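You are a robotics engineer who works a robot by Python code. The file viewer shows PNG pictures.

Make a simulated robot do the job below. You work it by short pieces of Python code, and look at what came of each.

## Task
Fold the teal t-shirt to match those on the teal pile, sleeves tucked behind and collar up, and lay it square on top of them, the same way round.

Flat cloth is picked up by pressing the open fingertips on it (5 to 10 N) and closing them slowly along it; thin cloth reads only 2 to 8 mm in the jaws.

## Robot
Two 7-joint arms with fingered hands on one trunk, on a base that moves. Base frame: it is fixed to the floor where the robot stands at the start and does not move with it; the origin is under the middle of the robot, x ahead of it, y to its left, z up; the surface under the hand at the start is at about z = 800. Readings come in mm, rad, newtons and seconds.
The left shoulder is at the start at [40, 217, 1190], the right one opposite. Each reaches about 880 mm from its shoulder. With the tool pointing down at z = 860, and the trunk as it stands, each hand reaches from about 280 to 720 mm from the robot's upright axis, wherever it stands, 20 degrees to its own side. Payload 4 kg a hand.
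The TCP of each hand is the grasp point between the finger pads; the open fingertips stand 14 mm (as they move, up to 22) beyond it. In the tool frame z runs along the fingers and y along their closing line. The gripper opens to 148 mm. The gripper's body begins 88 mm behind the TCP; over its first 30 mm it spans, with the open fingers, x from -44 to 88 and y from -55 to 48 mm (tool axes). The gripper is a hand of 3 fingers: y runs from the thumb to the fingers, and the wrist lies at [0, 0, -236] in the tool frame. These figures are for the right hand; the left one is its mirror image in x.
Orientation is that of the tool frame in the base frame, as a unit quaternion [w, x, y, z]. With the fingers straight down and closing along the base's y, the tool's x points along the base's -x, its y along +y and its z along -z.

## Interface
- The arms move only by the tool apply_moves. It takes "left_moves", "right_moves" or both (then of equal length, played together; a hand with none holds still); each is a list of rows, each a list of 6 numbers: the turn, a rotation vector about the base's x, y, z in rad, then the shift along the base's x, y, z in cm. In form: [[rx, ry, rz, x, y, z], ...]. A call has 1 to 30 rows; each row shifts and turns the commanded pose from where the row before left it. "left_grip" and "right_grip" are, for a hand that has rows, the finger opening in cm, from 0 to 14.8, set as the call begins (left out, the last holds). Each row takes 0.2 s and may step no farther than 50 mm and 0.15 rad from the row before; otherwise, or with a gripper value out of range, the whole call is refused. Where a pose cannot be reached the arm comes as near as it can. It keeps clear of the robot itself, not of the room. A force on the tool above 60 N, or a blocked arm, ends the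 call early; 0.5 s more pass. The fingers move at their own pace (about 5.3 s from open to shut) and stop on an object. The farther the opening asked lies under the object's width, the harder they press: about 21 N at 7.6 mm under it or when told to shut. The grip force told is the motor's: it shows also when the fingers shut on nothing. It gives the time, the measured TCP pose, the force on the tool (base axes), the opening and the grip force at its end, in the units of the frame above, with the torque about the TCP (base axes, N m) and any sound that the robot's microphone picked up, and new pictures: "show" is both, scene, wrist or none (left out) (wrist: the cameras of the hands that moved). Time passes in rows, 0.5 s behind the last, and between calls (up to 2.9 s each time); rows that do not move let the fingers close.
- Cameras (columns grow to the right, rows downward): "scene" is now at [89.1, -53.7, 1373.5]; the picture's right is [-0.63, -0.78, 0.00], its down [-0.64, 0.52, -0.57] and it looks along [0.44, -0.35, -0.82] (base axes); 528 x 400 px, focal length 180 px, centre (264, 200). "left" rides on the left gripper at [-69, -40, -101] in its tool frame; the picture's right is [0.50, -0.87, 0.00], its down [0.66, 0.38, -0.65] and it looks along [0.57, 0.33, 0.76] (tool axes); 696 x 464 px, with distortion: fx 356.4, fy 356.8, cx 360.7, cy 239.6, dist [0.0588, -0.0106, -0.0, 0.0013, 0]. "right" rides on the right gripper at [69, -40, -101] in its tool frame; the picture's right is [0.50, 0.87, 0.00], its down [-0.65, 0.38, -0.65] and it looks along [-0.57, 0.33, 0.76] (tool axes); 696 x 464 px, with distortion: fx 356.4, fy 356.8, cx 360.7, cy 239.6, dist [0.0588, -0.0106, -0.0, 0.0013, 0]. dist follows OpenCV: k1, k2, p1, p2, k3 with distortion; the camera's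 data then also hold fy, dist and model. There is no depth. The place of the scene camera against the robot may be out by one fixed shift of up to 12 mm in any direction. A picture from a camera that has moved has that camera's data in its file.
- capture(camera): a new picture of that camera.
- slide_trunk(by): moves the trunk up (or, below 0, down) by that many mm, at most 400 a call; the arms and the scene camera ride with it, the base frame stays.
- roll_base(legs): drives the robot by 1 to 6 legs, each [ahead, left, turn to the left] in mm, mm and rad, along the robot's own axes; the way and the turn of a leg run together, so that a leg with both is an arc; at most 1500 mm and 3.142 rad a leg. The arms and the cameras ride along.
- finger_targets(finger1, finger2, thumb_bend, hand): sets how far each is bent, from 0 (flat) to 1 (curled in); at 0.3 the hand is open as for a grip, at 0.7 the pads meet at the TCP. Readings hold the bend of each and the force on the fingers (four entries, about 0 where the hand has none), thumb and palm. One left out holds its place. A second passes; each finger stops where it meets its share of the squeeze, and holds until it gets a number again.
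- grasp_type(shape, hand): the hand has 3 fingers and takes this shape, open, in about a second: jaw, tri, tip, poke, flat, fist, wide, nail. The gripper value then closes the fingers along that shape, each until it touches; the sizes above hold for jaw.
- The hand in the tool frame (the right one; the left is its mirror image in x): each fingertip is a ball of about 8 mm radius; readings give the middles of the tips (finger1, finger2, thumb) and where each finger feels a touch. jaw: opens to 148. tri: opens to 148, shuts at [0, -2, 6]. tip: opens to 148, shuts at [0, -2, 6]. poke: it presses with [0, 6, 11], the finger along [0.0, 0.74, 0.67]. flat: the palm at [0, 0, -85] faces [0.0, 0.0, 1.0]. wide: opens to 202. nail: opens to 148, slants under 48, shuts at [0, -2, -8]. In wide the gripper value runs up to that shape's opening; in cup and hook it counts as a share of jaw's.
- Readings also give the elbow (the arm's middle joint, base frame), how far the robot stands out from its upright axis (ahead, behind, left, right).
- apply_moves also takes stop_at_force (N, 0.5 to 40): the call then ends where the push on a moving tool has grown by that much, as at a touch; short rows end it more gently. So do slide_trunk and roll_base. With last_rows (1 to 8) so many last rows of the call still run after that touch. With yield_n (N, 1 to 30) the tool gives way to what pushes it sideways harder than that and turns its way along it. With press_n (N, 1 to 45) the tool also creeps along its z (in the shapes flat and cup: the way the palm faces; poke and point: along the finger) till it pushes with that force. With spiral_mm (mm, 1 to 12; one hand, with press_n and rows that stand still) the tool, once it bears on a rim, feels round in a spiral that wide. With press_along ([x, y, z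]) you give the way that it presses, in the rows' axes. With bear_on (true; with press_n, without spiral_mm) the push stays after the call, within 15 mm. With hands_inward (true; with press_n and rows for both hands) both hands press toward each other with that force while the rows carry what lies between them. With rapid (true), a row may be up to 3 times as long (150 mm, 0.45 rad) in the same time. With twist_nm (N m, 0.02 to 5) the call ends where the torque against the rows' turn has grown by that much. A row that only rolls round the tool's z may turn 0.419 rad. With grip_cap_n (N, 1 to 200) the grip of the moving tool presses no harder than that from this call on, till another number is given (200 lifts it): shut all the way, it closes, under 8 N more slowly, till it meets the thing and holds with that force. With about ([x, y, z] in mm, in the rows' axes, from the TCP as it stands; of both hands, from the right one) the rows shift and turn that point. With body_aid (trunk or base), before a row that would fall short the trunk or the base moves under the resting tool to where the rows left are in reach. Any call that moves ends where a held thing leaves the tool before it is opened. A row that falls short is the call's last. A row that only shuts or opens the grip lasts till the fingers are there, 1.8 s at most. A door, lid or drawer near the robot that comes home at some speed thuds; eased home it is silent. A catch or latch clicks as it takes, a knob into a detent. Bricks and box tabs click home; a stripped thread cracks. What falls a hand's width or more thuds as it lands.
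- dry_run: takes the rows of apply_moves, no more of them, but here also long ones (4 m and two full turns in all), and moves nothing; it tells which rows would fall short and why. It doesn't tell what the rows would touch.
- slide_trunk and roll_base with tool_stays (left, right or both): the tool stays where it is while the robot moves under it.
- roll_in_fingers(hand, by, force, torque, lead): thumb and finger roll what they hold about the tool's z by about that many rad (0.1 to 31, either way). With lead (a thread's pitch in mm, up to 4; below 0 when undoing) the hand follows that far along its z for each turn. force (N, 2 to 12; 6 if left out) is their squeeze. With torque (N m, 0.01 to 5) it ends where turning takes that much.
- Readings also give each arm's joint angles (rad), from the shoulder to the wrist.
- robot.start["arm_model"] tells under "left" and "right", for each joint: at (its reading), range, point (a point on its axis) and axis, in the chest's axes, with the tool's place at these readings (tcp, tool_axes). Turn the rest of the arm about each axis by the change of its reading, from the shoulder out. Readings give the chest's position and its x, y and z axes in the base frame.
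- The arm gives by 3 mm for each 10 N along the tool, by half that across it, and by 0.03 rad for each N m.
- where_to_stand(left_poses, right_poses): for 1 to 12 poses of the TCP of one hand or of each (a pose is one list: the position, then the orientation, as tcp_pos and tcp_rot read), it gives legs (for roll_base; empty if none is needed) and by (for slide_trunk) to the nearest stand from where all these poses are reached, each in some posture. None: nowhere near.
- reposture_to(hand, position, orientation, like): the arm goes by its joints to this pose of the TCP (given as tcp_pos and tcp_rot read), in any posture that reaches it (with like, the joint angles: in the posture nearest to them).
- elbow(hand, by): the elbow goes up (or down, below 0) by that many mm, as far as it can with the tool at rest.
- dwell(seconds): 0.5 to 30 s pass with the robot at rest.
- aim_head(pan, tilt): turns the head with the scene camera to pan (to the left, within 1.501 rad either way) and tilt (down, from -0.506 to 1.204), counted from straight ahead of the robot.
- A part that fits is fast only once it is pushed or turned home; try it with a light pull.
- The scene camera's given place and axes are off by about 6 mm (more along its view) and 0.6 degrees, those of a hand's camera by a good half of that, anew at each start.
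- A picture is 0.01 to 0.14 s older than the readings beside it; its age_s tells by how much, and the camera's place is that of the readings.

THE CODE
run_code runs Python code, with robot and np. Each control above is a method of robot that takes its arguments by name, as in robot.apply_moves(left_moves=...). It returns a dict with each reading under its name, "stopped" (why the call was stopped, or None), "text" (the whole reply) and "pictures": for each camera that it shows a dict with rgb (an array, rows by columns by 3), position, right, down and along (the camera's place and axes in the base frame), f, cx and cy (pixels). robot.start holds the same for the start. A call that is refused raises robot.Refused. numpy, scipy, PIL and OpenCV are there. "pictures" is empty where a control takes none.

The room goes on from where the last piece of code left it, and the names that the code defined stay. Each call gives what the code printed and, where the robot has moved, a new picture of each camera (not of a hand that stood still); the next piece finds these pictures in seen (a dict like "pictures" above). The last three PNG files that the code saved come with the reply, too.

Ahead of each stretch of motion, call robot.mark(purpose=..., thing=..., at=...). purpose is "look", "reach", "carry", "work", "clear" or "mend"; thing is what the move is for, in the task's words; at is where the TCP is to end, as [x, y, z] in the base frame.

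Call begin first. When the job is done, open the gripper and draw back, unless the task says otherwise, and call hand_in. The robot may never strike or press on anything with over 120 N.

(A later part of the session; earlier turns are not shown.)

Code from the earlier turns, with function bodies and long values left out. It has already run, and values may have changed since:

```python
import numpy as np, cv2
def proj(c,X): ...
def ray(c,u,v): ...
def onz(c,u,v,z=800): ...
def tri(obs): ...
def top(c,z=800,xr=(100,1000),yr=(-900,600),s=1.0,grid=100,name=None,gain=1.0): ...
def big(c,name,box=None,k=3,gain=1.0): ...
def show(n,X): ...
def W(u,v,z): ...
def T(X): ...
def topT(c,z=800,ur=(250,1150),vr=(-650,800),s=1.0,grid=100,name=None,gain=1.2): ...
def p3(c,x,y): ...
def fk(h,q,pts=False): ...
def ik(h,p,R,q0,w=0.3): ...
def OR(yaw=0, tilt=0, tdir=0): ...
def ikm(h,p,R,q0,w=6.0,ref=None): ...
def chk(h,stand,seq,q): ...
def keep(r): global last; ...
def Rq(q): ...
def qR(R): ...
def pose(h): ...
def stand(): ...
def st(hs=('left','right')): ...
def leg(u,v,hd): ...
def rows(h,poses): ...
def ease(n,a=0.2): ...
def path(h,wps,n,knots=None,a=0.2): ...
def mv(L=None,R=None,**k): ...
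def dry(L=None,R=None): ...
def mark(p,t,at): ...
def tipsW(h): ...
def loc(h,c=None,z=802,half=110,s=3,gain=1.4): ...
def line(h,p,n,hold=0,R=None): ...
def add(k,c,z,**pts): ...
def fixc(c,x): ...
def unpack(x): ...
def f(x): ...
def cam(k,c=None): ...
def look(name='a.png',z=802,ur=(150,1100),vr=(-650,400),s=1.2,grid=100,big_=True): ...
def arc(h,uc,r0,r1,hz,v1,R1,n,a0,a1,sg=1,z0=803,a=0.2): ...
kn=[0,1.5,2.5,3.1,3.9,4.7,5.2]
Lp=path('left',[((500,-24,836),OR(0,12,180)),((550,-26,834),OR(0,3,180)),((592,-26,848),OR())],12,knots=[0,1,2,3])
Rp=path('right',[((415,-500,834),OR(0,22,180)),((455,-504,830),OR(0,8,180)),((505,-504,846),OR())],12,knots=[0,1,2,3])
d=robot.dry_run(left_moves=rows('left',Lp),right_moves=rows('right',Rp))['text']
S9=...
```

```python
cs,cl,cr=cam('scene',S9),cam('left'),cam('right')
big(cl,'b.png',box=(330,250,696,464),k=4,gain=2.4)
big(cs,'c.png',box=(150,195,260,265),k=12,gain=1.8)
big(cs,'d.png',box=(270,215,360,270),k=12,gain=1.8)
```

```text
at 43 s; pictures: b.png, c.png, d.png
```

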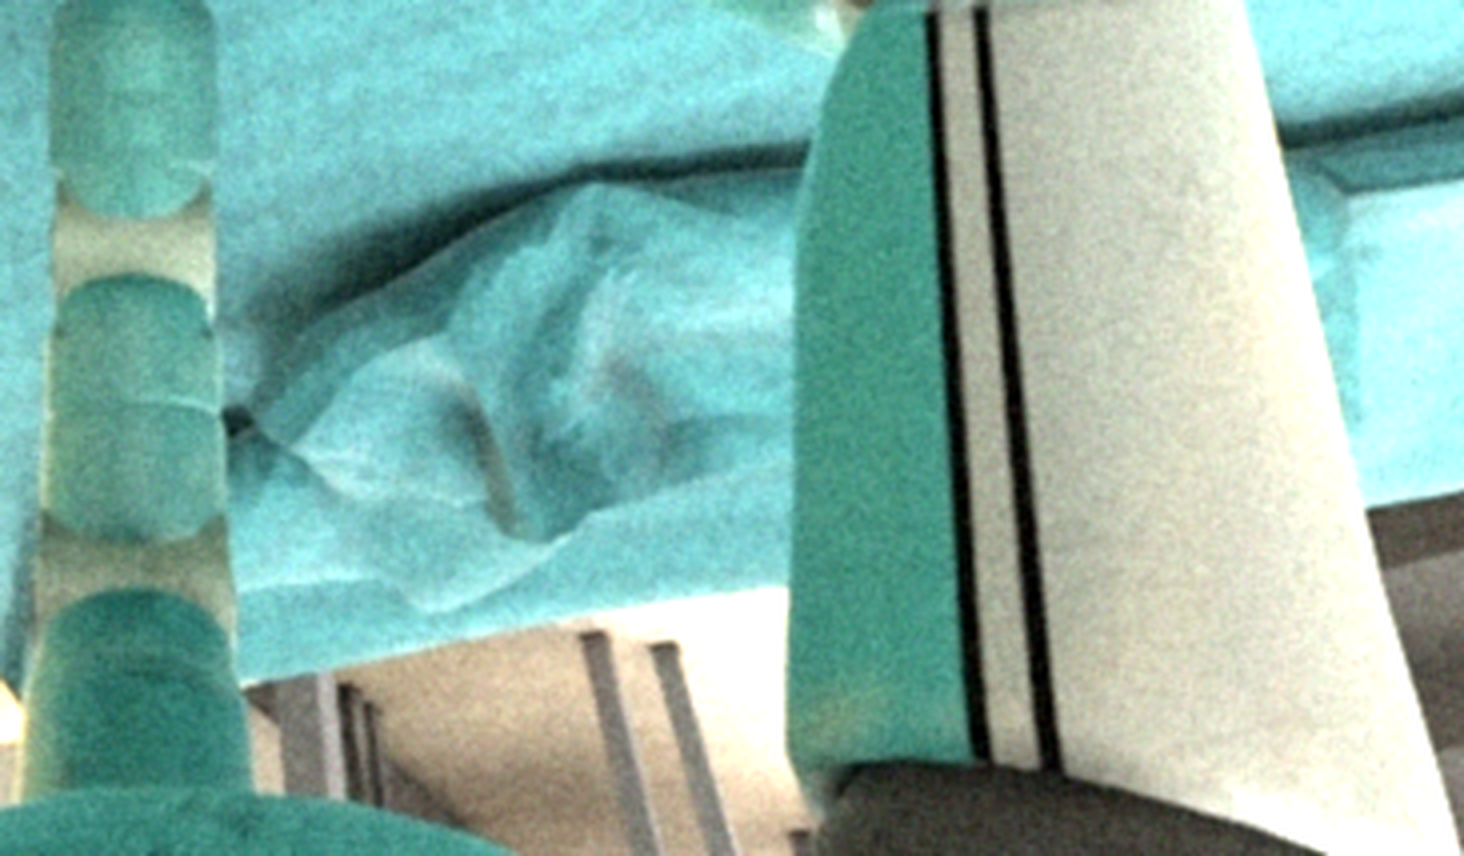

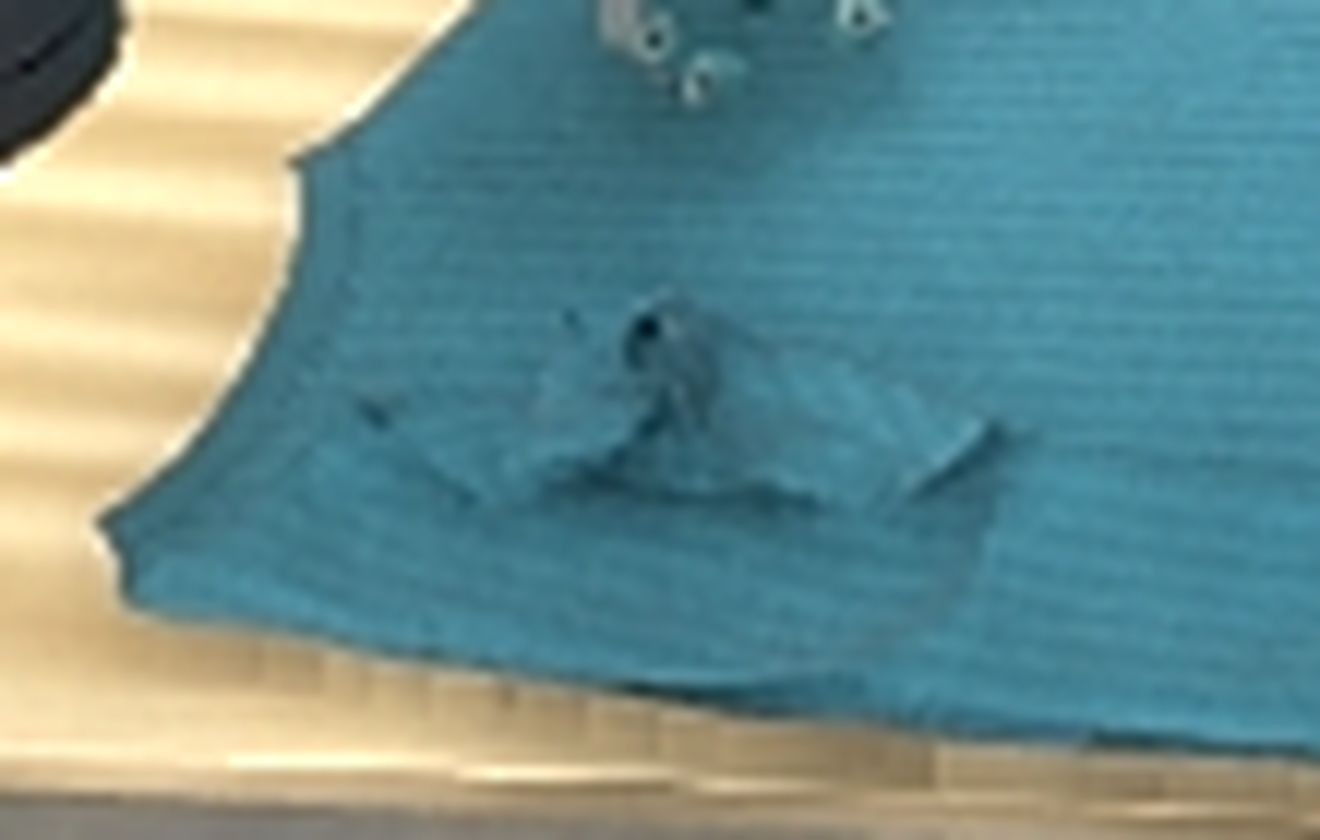

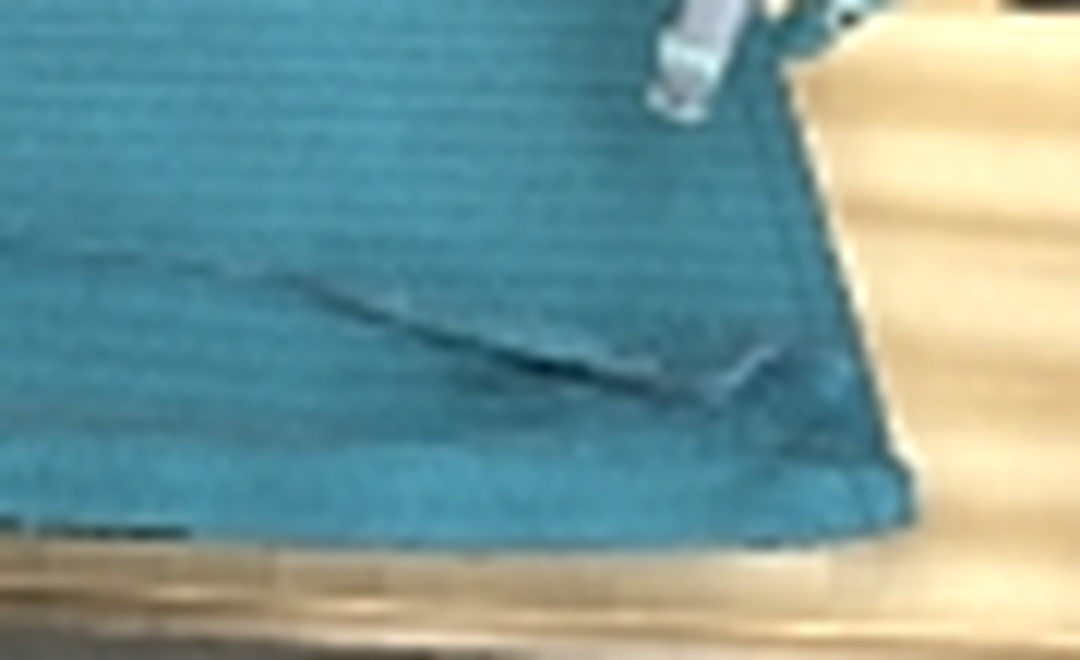

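```python
kn=[0,1.6,2.6,3.3,4.0,5.2,6.4,7]
Lp=path('left',[((470,-22,885),OR(0,12,180)),((378,-20,858),OR(0,20,180)),((372,-20,832),None),((415,-20,826),OR(0,4,180)),((495,-20,823),OR()),((572,-20,823),None),((596,-20,850),None)],30,knots=kn,a=0.1)
Rp=path('right',[((440,-494,875),OR(0,12,180)),((376,-490,858),OR(0,20,180)),((370,-490,834),None),((405,-490,827),OR(0,5,180)),((445,-492,823),OR()),((490,-495,823),None),((520,-500,850),None)],30,knots=kn,a=0.1)
d=robot.dry_run(left_moves=rows('left',Lp),right_moves=rows('right',Rp))['text'];print(d, np.abs(np.array(rows('left',Lp))).max(0))
if d.startswith('every'):
    mark('mend','teal t-shirt, smooth near sleeve and hem corner',(596,-20,850))
    mv(Lp,Rp);st()
    S10=look(ur=(250,900),s=1.4,big_=False);big(seen['left'] if 0 else S10,'c.png',box=(150,160,360,270),k=7,gain=1.7)
```

```text
every row is in reach
left fingertips at the last pose, as now bent (base frame): [[591.0, -182.0, 844.0], [548.0, -169.0, 844.0], [558.0, -213.0, 844.0]]
right fingertips at the last pose, as now bent (base frame): [[338.0, -607.0, 844.0], [381.0, -620.0, 844.0], [349.0, -651.0, 844.0]] [2.87362486e-02 9.70119496e-02 3.60418346e-04 2.73680209e+00
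 8.79759824e-01 1.12274848e+00]
t 49.5 stopped None stand [-7.3000e+01 -2.7350e+02  3.0000e-01  1.1913e+03]
left [595.5 -20.2 850.3] F [0.1, -0.1, -0.5] gap 35.4 grip 0.1 q [ 1.44  0.32 -1.68  0.61 -2.01  1.64 -1.77] elb [ 319.   31. 1142.]
   tips [[-21.6, 12.9, 5.7], [21.9, 13.3, 5.9], [-0.3, -25.2, 5.9]] ff [0.1, 0.0, 0.1, 0.0, 0.1, 0.2]
right [ 519.6 -499.9  850.5] F [0.2, 0.0, -0.2] gap 36.2 grip 0.1 q [ 1.48  0.56 -1.76  1.29 -2.05  1.58  1.85] elb [ 294. -659. 1158.]
   tips [[21.7, 13.2, 5.6], [-22.5, 12.8, 5.9], [-0.7, -26.3, 5.7]] ff [0.0, 0.0, 0.0, 0.0, 0.0, 0.0]
at 50 s; pictures: scene, right, left, a.png, c.png
```

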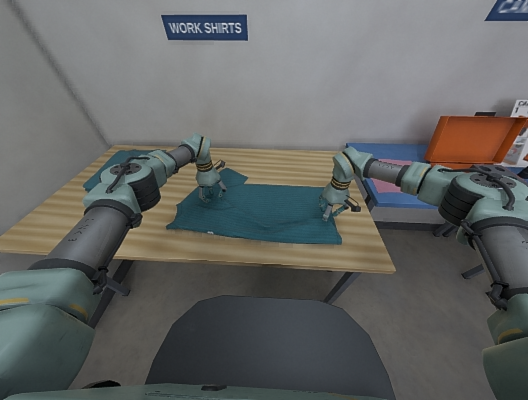

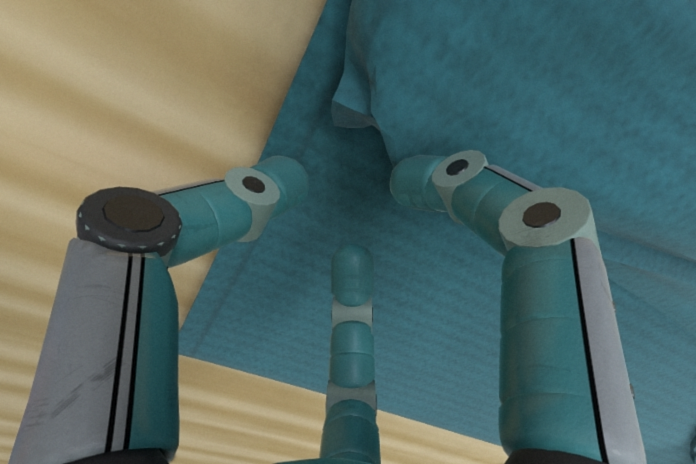

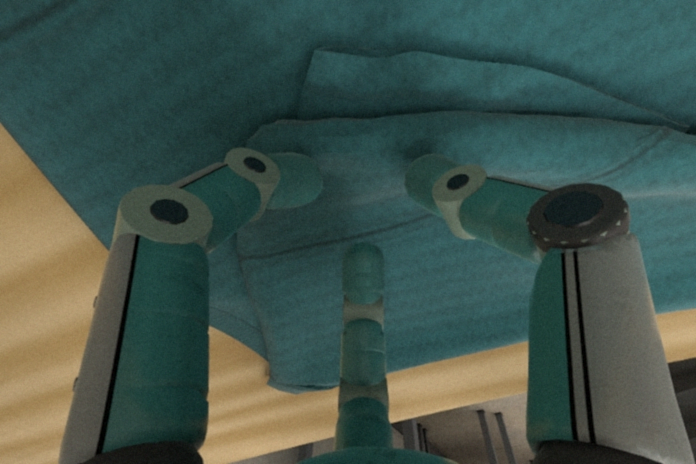

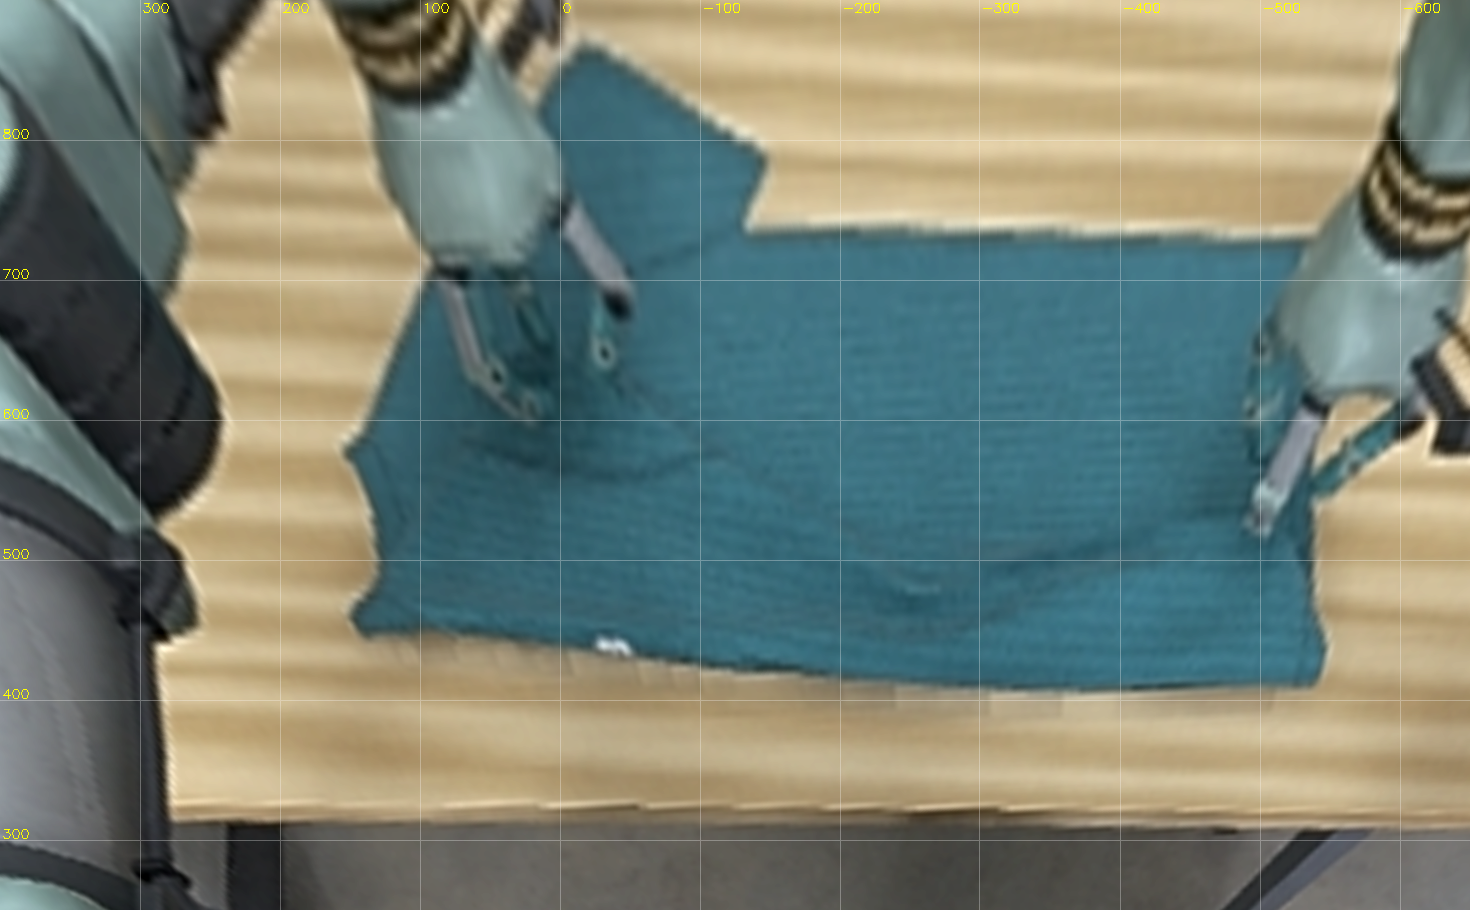

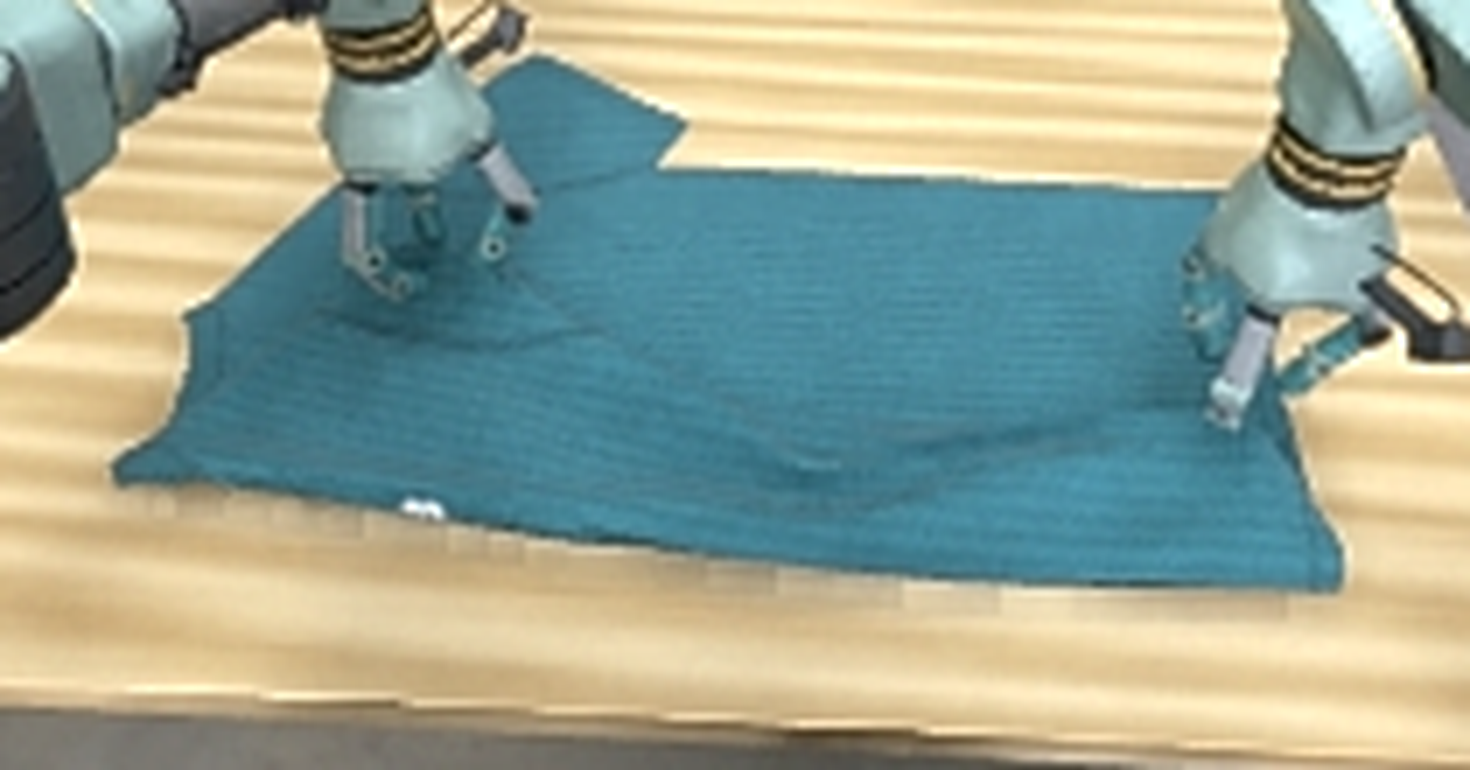

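```python
cs,cl,cr=cam('scene',S10),cam('left'),cam('right')
topT(cl,z=808,ur=(380,720),vr=(-200,200),s=3,grid=50,name='a.png',gain=2.2);
topT(cr,z=808,ur=(420,760),vr=(-600,-200),s=3,grid=50,name='b.png',gain=1.8);
for n,o in dict(seamTop=[(cl,238,258),(cs,150+322/7,160+312/7)],pit=[(cl,668,128),(cs,150+603/7,160+325/7)],neck=[(cl,268,385),(cs,150+112/7,160+467/7)]).items():
    X,e=tri(o);print(n,np.round(T(X),1),e)
```

```text
seamTop [580.1  65.  806.3] [array([ 6.2, -4.1]), array([-0.8, -0.5])]
pit [ 560.2 -126.3  823.8] [array([-4.9,  3.1]), array([ 0.3, -0.1])]
neck [456.1 147.7 803.5] [array([ 2.2, -1.9]), array([-0.4, -0.3])]
at 50 s; pictures: a.png, b.png
```

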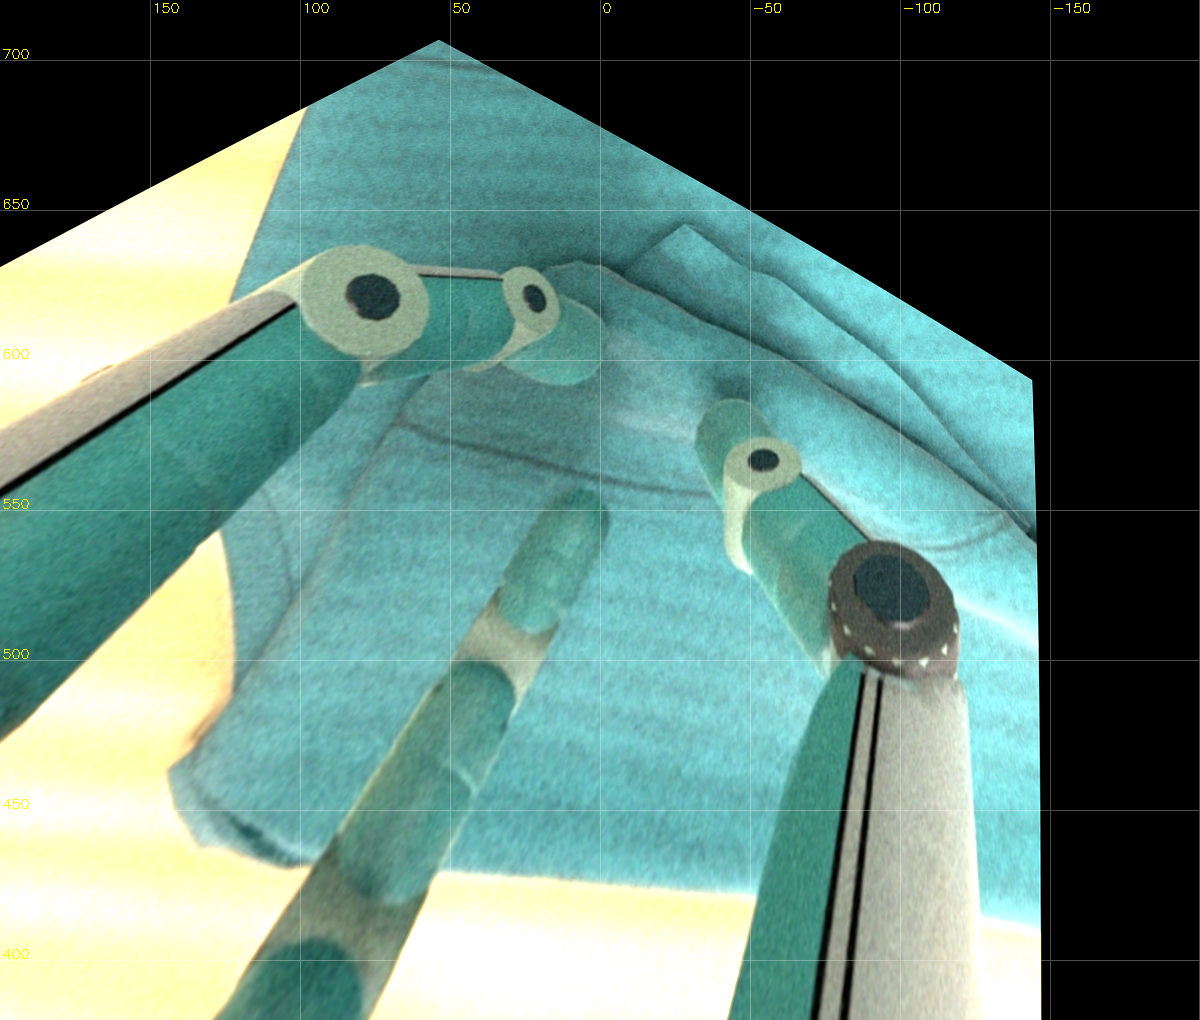

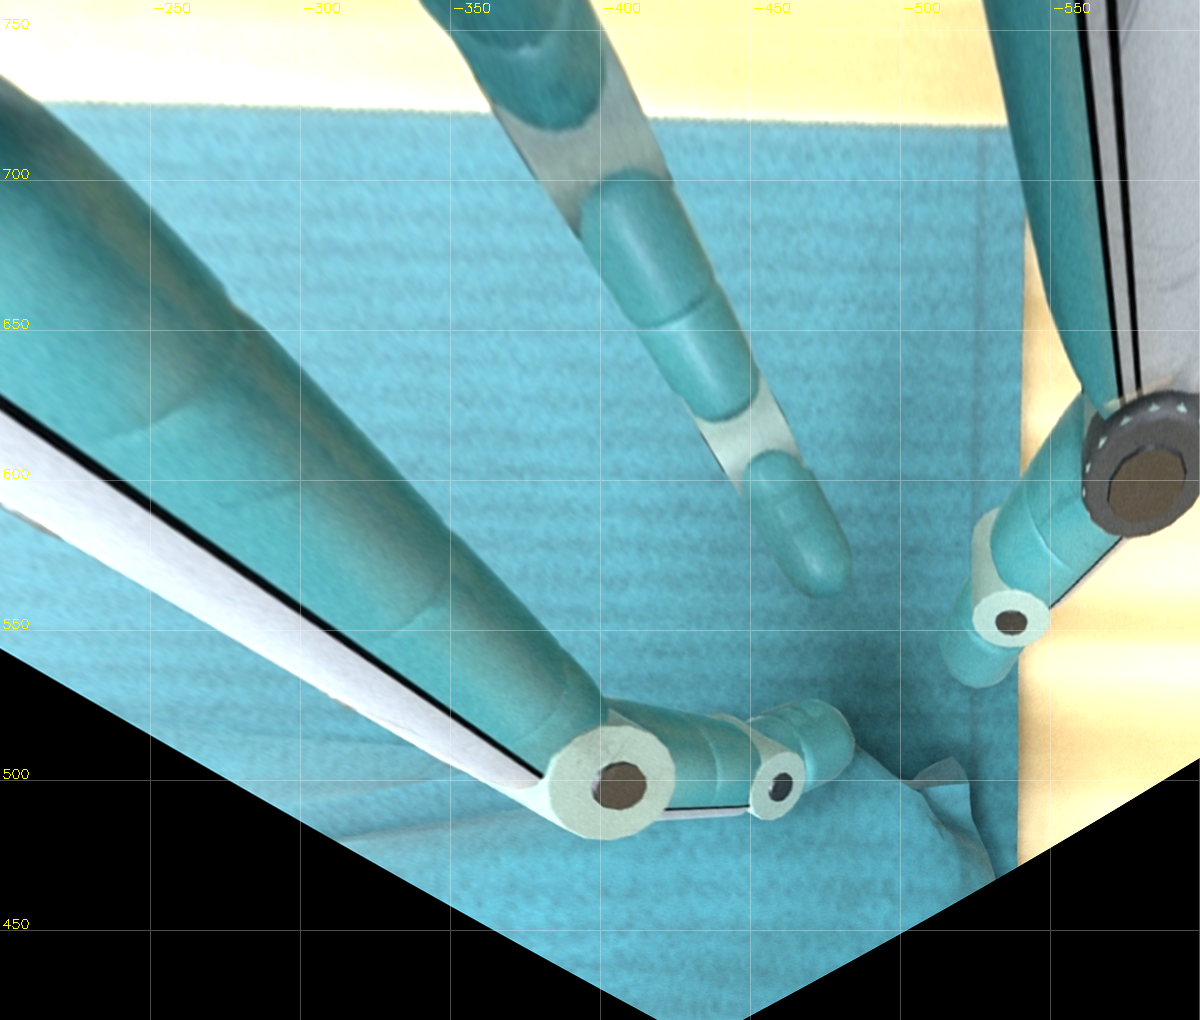

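```python
kn=[0,1.5,2.2,4]
Lp=path('left',[((556,30,846),OR(0,20,180)),((549,32,828),None),((480,36,828),None)],16,knots=kn,a=0.15)
Rp=path('right',[((490,-494,848),OR(0,20,180)),((482,-494,829),None),((428,-496,828),None)],16,knots=kn,a=0.15)
d=robot.dry_run(left_moves=rows('left',Lp),right_moves=rows('right',Rp))['text'];print(d)
if d.startswith('every'):
    mark('mend','teal t-shirt, draw near flap back',(480,36,828))
    mv(Lp,Rp);st()
    S11=look(ur=(250,900),s=1.4,big_=False);big(S11,'c.png',box=(150,160,360,270),k=7,gain=1.7)
```

```text
left hand would fall short: row 3, 4, 5, 6 (row 3: the arm is stretched; short by 5.0 mm and 0.017 rad; another posture of the arm reaches the last pose; with body_aid the robot looks for a place from which the rows are in reach)
left fingertips at the last pose, as now bent (base frame): [[492.0, -94.0, 815.0], [452.0, -83.0, 830.0], [461.0, -126.0, 822.0]]
right fingertips at the last pose, as now bent (base frame): [[251.0, -578.0, 830.0], [291.0, -589.0, 815.0], [260.0, -621.0, 822.0]]
at 50 s; pictures: scene
```

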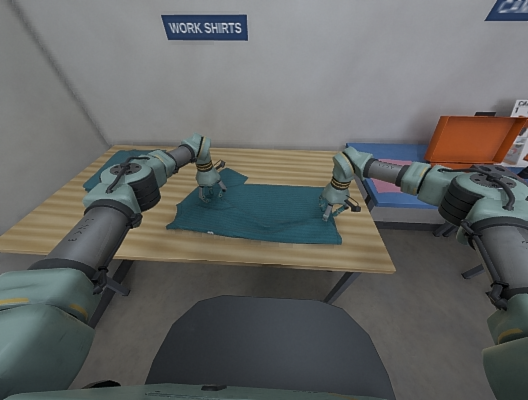

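```python
Lp=path('left',[((566,28,840),OR()),((560,30,821),None),((490,34,821),None)],16,knots=kn,a=0.15)
d=robot.dry_run(left_moves=rows('left',Lp),right_moves=rows('right',Rp))['text'];print(d)
if d.startswith('every'):
    mark('mend','teal t-shirt, draw near flap back',(490,34,821))
    mv(Lp,Rp);st()
    S11=look(ur=(250,900),s=1.4,big_=False);big(S11,'c.png',box=(150,160,360,270),k=7,gain=1.7)
```

```text
every row is in reach
left fingertips at the last pose, as now bent (base frame): [[505.0, -100.0, 815.0], [462.0, -88.0, 815.0], [472.0, -131.0, 815.0]]
right fingertips at the last pose, as now bent (base frame): [[251.0, -578.0, 830.0], [291.0, -589.0, 815.0], [260.0, -621.0, 822.0]]
t 54.0 stopped None stand [-7.3000e+01 -2.7350e+02  3.0000e-01  1.1903e+03]
left [489.5  34.8 821.2] F [0.0, -0.1, 0.6] gap 35.5 grip 0.0 q [ 1.37  0.74 -1.66  1.36 -2.13  1.57 -1.41] elb [ 249.  169. 1132.]
   tips [[-23.6, 13.5, 6.4], [21.9, 13.3, 5.9], [-0.3, -25.2, 5.9]] ff [0.0, 0.0, 0.1, 0.0, 0.1, 0.0]
right [ 427.7 -495.1  827.7] F [0.3, -1.3, 1.1] gap 36.0 grip 0.1 q [ 1.46  0.55 -1.86  1.3  -1.88  1.78  1.73] elb [ 294. -654. 1148.]
   tips [[21.7, 13.2, 5.6], [-22.5, 12.8, 5.9], [-0.7, -26.3, 5.7]] ff [0.0, 0.0, 0.0, 0.0, 0.0, 0.0]
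at 54 s; pictures: scene, right, left, a.png, c.png
```

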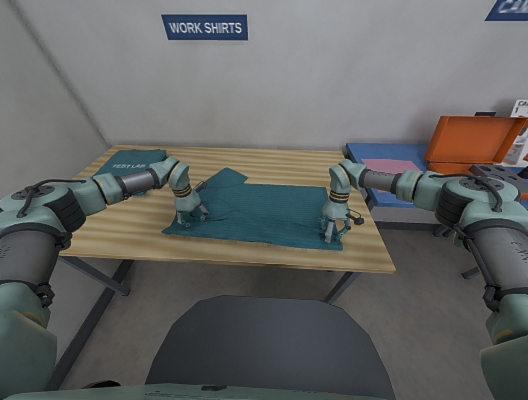

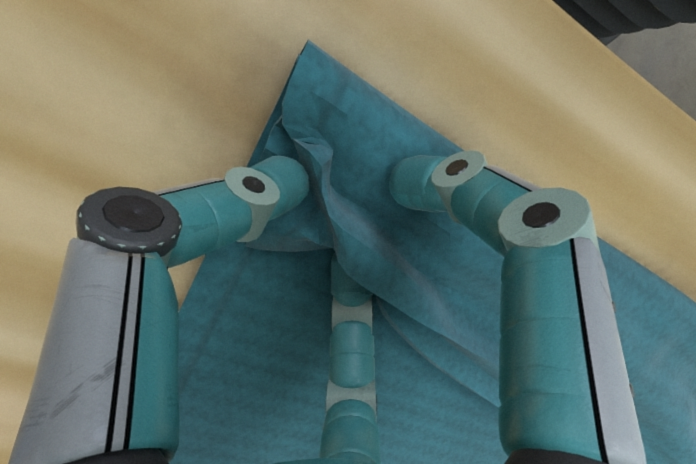

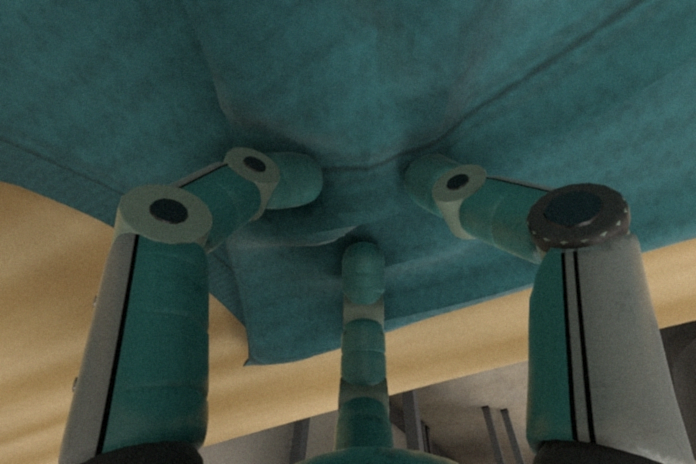

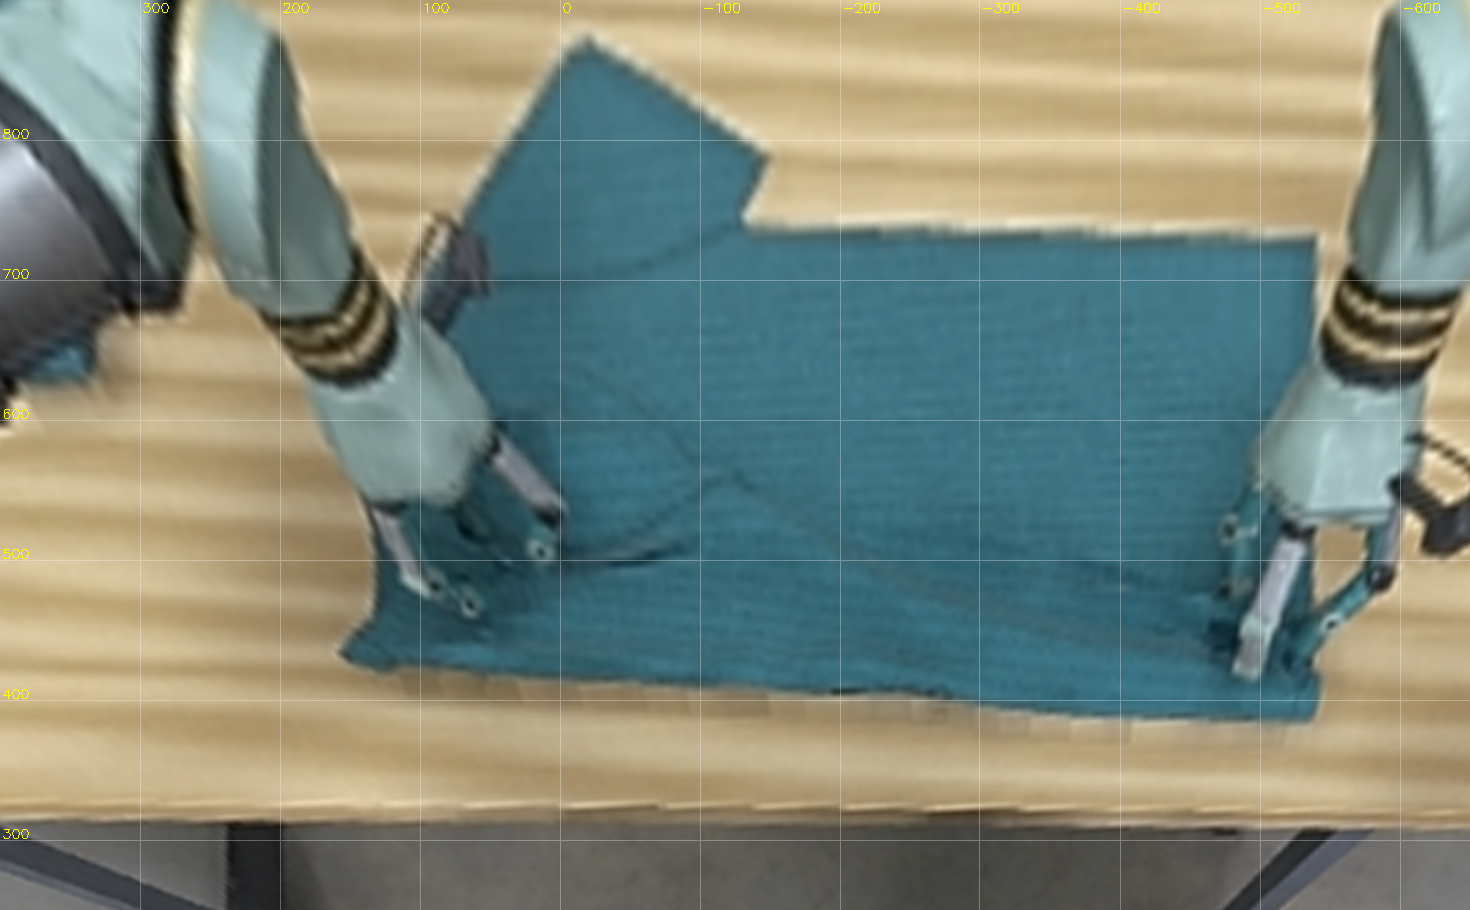

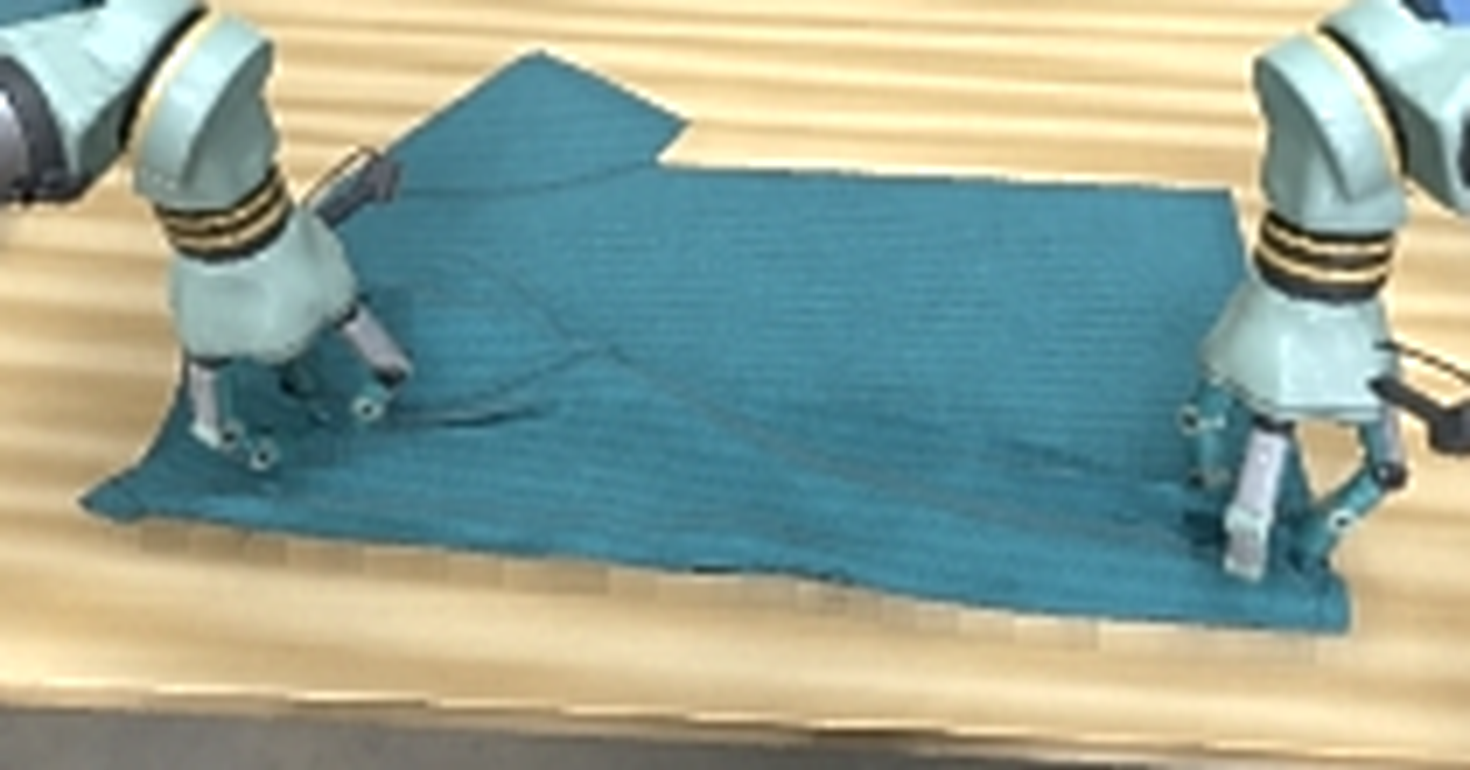

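```python
mark('mend','teal t-shirt, pinch near flap',(492,35,820))
mv(L=line('left',(494,35,820),3,5),R=line('right',(430,-495,825),3,5),left_grip=0,right_grip=0);st()
mv(L=line('left',(470,38,858),5),R=line('right',(412,-499,856),5));st()
S12=look(ur=(250,900),s=1.4,big_=False);big(S12,'c.png',box=(150,160,360,270),k=7,gain=1.7)
```

```text
t 56.2 stopped None stand [-7.3000e+01 -2.7350e+02  3.0000e-01  1.1903e+03]
left [495.2  34.8 820.9] F [1.0, -0.4, 2.8] gap 0.0 grip 21.6 q [ 1.37  0.73 -1.66  1.33 -2.13  1.57 -1.42] elb [ 253.  165. 1131.]
   tips [[-7.0, 4.8, 7.0], [7.8, 5.6, 5.9], [0.0, -6.7, 6.6]] ff [0.0, 0.0, 0.0, 0.1, 0.0, 0.1]
right [ 430.3 -495.8  825.8] F [0.3, -1.0, 1.8] gap 0.0 grip 20.9 q [ 1.46  0.54 -1.86  1.28 -1.88  1.78  1.72] elb [ 295. -652. 1147.]
   tips [[8.7, 6.2, 7.2], [-7.2, 4.9, 7.6], [0.1, -8.3, 8.7]] ff [0.1, 0.1, 0.0, 0.0, 0.1, 0.0]
t 57.9 stopped None stand [-7.3000e+01 -2.7350e+02  3.0000e-01  1.1903e+03]
left [469.5  37.9 856.8] F [0.3, -0.2, -0.6] gap 0.0 grip 21.0 q [ 1.44  0.81 -1.67  1.5  -2.14  1.64 -1.37] elb [ 236.  189. 1153.]
   tips [[-7.0, 4.8, 7.0], [7.9, 5.0, 7.5], [0.0, -6.7, 6.6]] ff [0.0, 0.0, 0.0, 0.0, 0.0, 0.1]
right [ 412.4 -498.7  854.8] F [0.4, -0.9, 0.2] gap 0.0 grip 20.8 q [ 1.52  0.61 -1.85  1.42 -1.88  1.81  1.78] elb [ 287. -672. 1165.]
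   tips [[8.7, 6.2, 7.2], [-7.2, 4.9, 7.6], [0.1, -8.3, 8.7]] ff [0.0, 0.1, 0.1, 0.0, 0.1, 0.0]
at 58 s; pictures: scene, right, left, a.png, c.png
```

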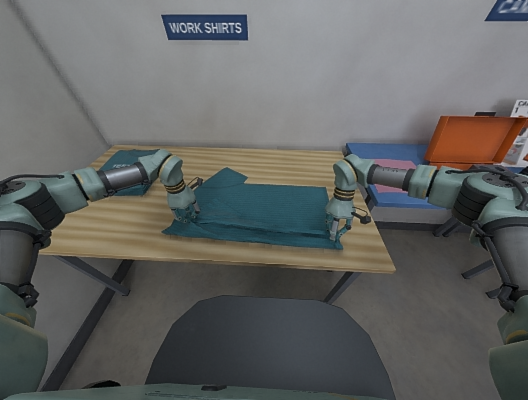

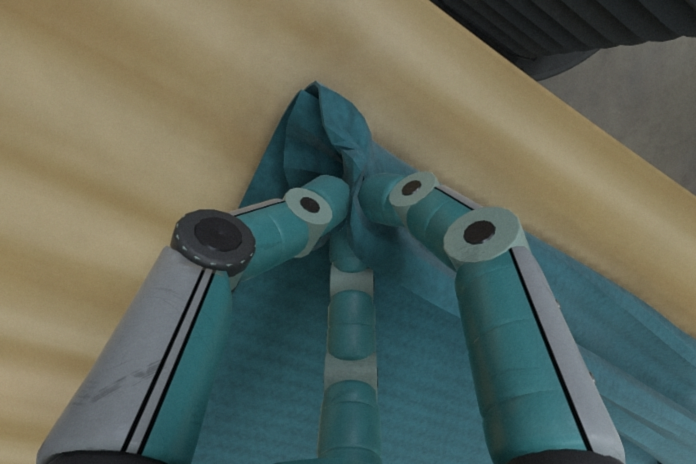

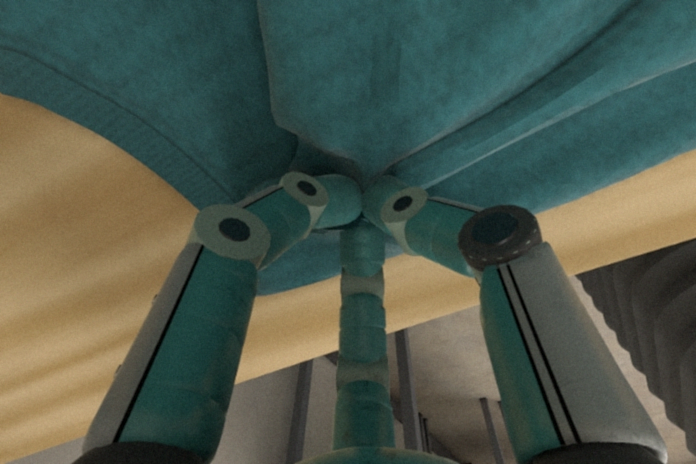

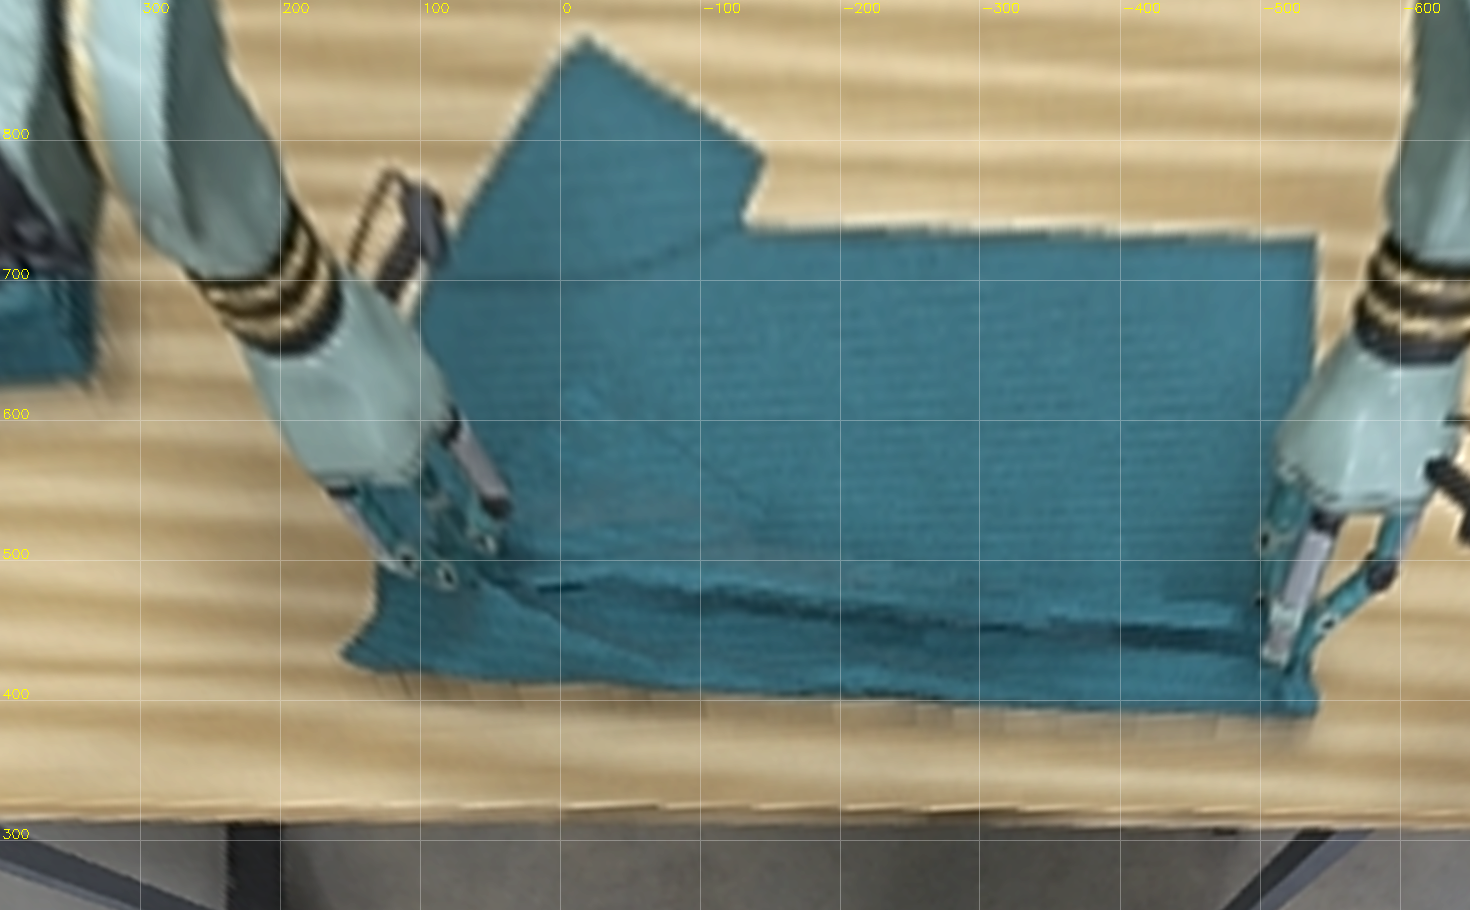

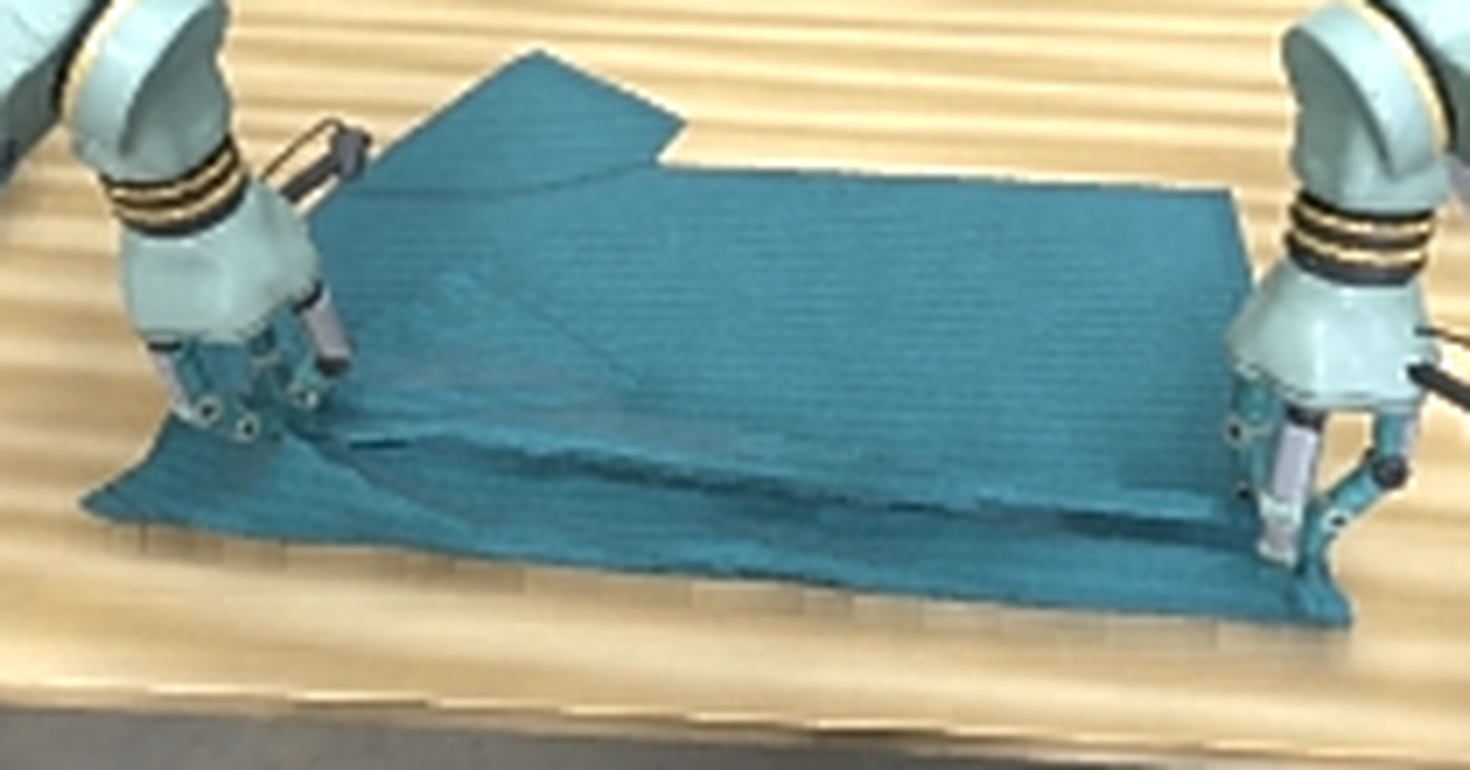

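```python
kn=[0,1.2,2.2,3]
Lp=path('left',[((415,39,866),None),((372,40,852),None),((354,40,830),None)],12,knots=kn)
Rp=path('right',[((385,-499,862),OR(0,15,180)),((360,-499,850),OR(0,8,180)),((346,-499,830),OR(0,5,180))],12,knots=kn)
mark('mend','teal t-shirt, lay near fold again',(354,40,830))
mv(Lp,Rp);st()
S13=look(ur=(250,900),s=1.4,big_=False);big(S13,'c.png',box=(150,160,360,280),k=7,gain=1.7)
```

```text
t 61.1 stopped None stand [-7.3000e+01 -2.7350e+02  3.0000e-01  1.1903e+03]
left [353.7  39.5 830.3] F [0.2, -0.4, 0.2] gap 0.0 grip 21.0 q [ 1.35  1.04 -1.69  1.97 -2.27  1.58 -1.08] elb [ 171.  243. 1141.]
   tips [[-7.0, 4.8, 7.0], [7.9, 5.0, 7.5], [0.0, -6.7, 6.6]] ff [0.0, 0.0, 0.0, 0.0, 0.0, 0.0]
right [ 345.1 -499.3  830.5] F [0.6, -0.2, 1.0] gap 0.0 grip 21.0 q [ 1.43  0.83 -1.8   1.98 -2.19  1.59  2.28] elb [ 236. -737. 1147.]
   tips [[9.0, 5.3, 6.6], [-7.2, 4.9, 7.6], [0.1, -8.3, 8.7]] ff [0.1, 0.0, 0.1, 0.0, 0.1, 0.1]
at 61 s; pictures: scene, right, left, a.png, c.png
```

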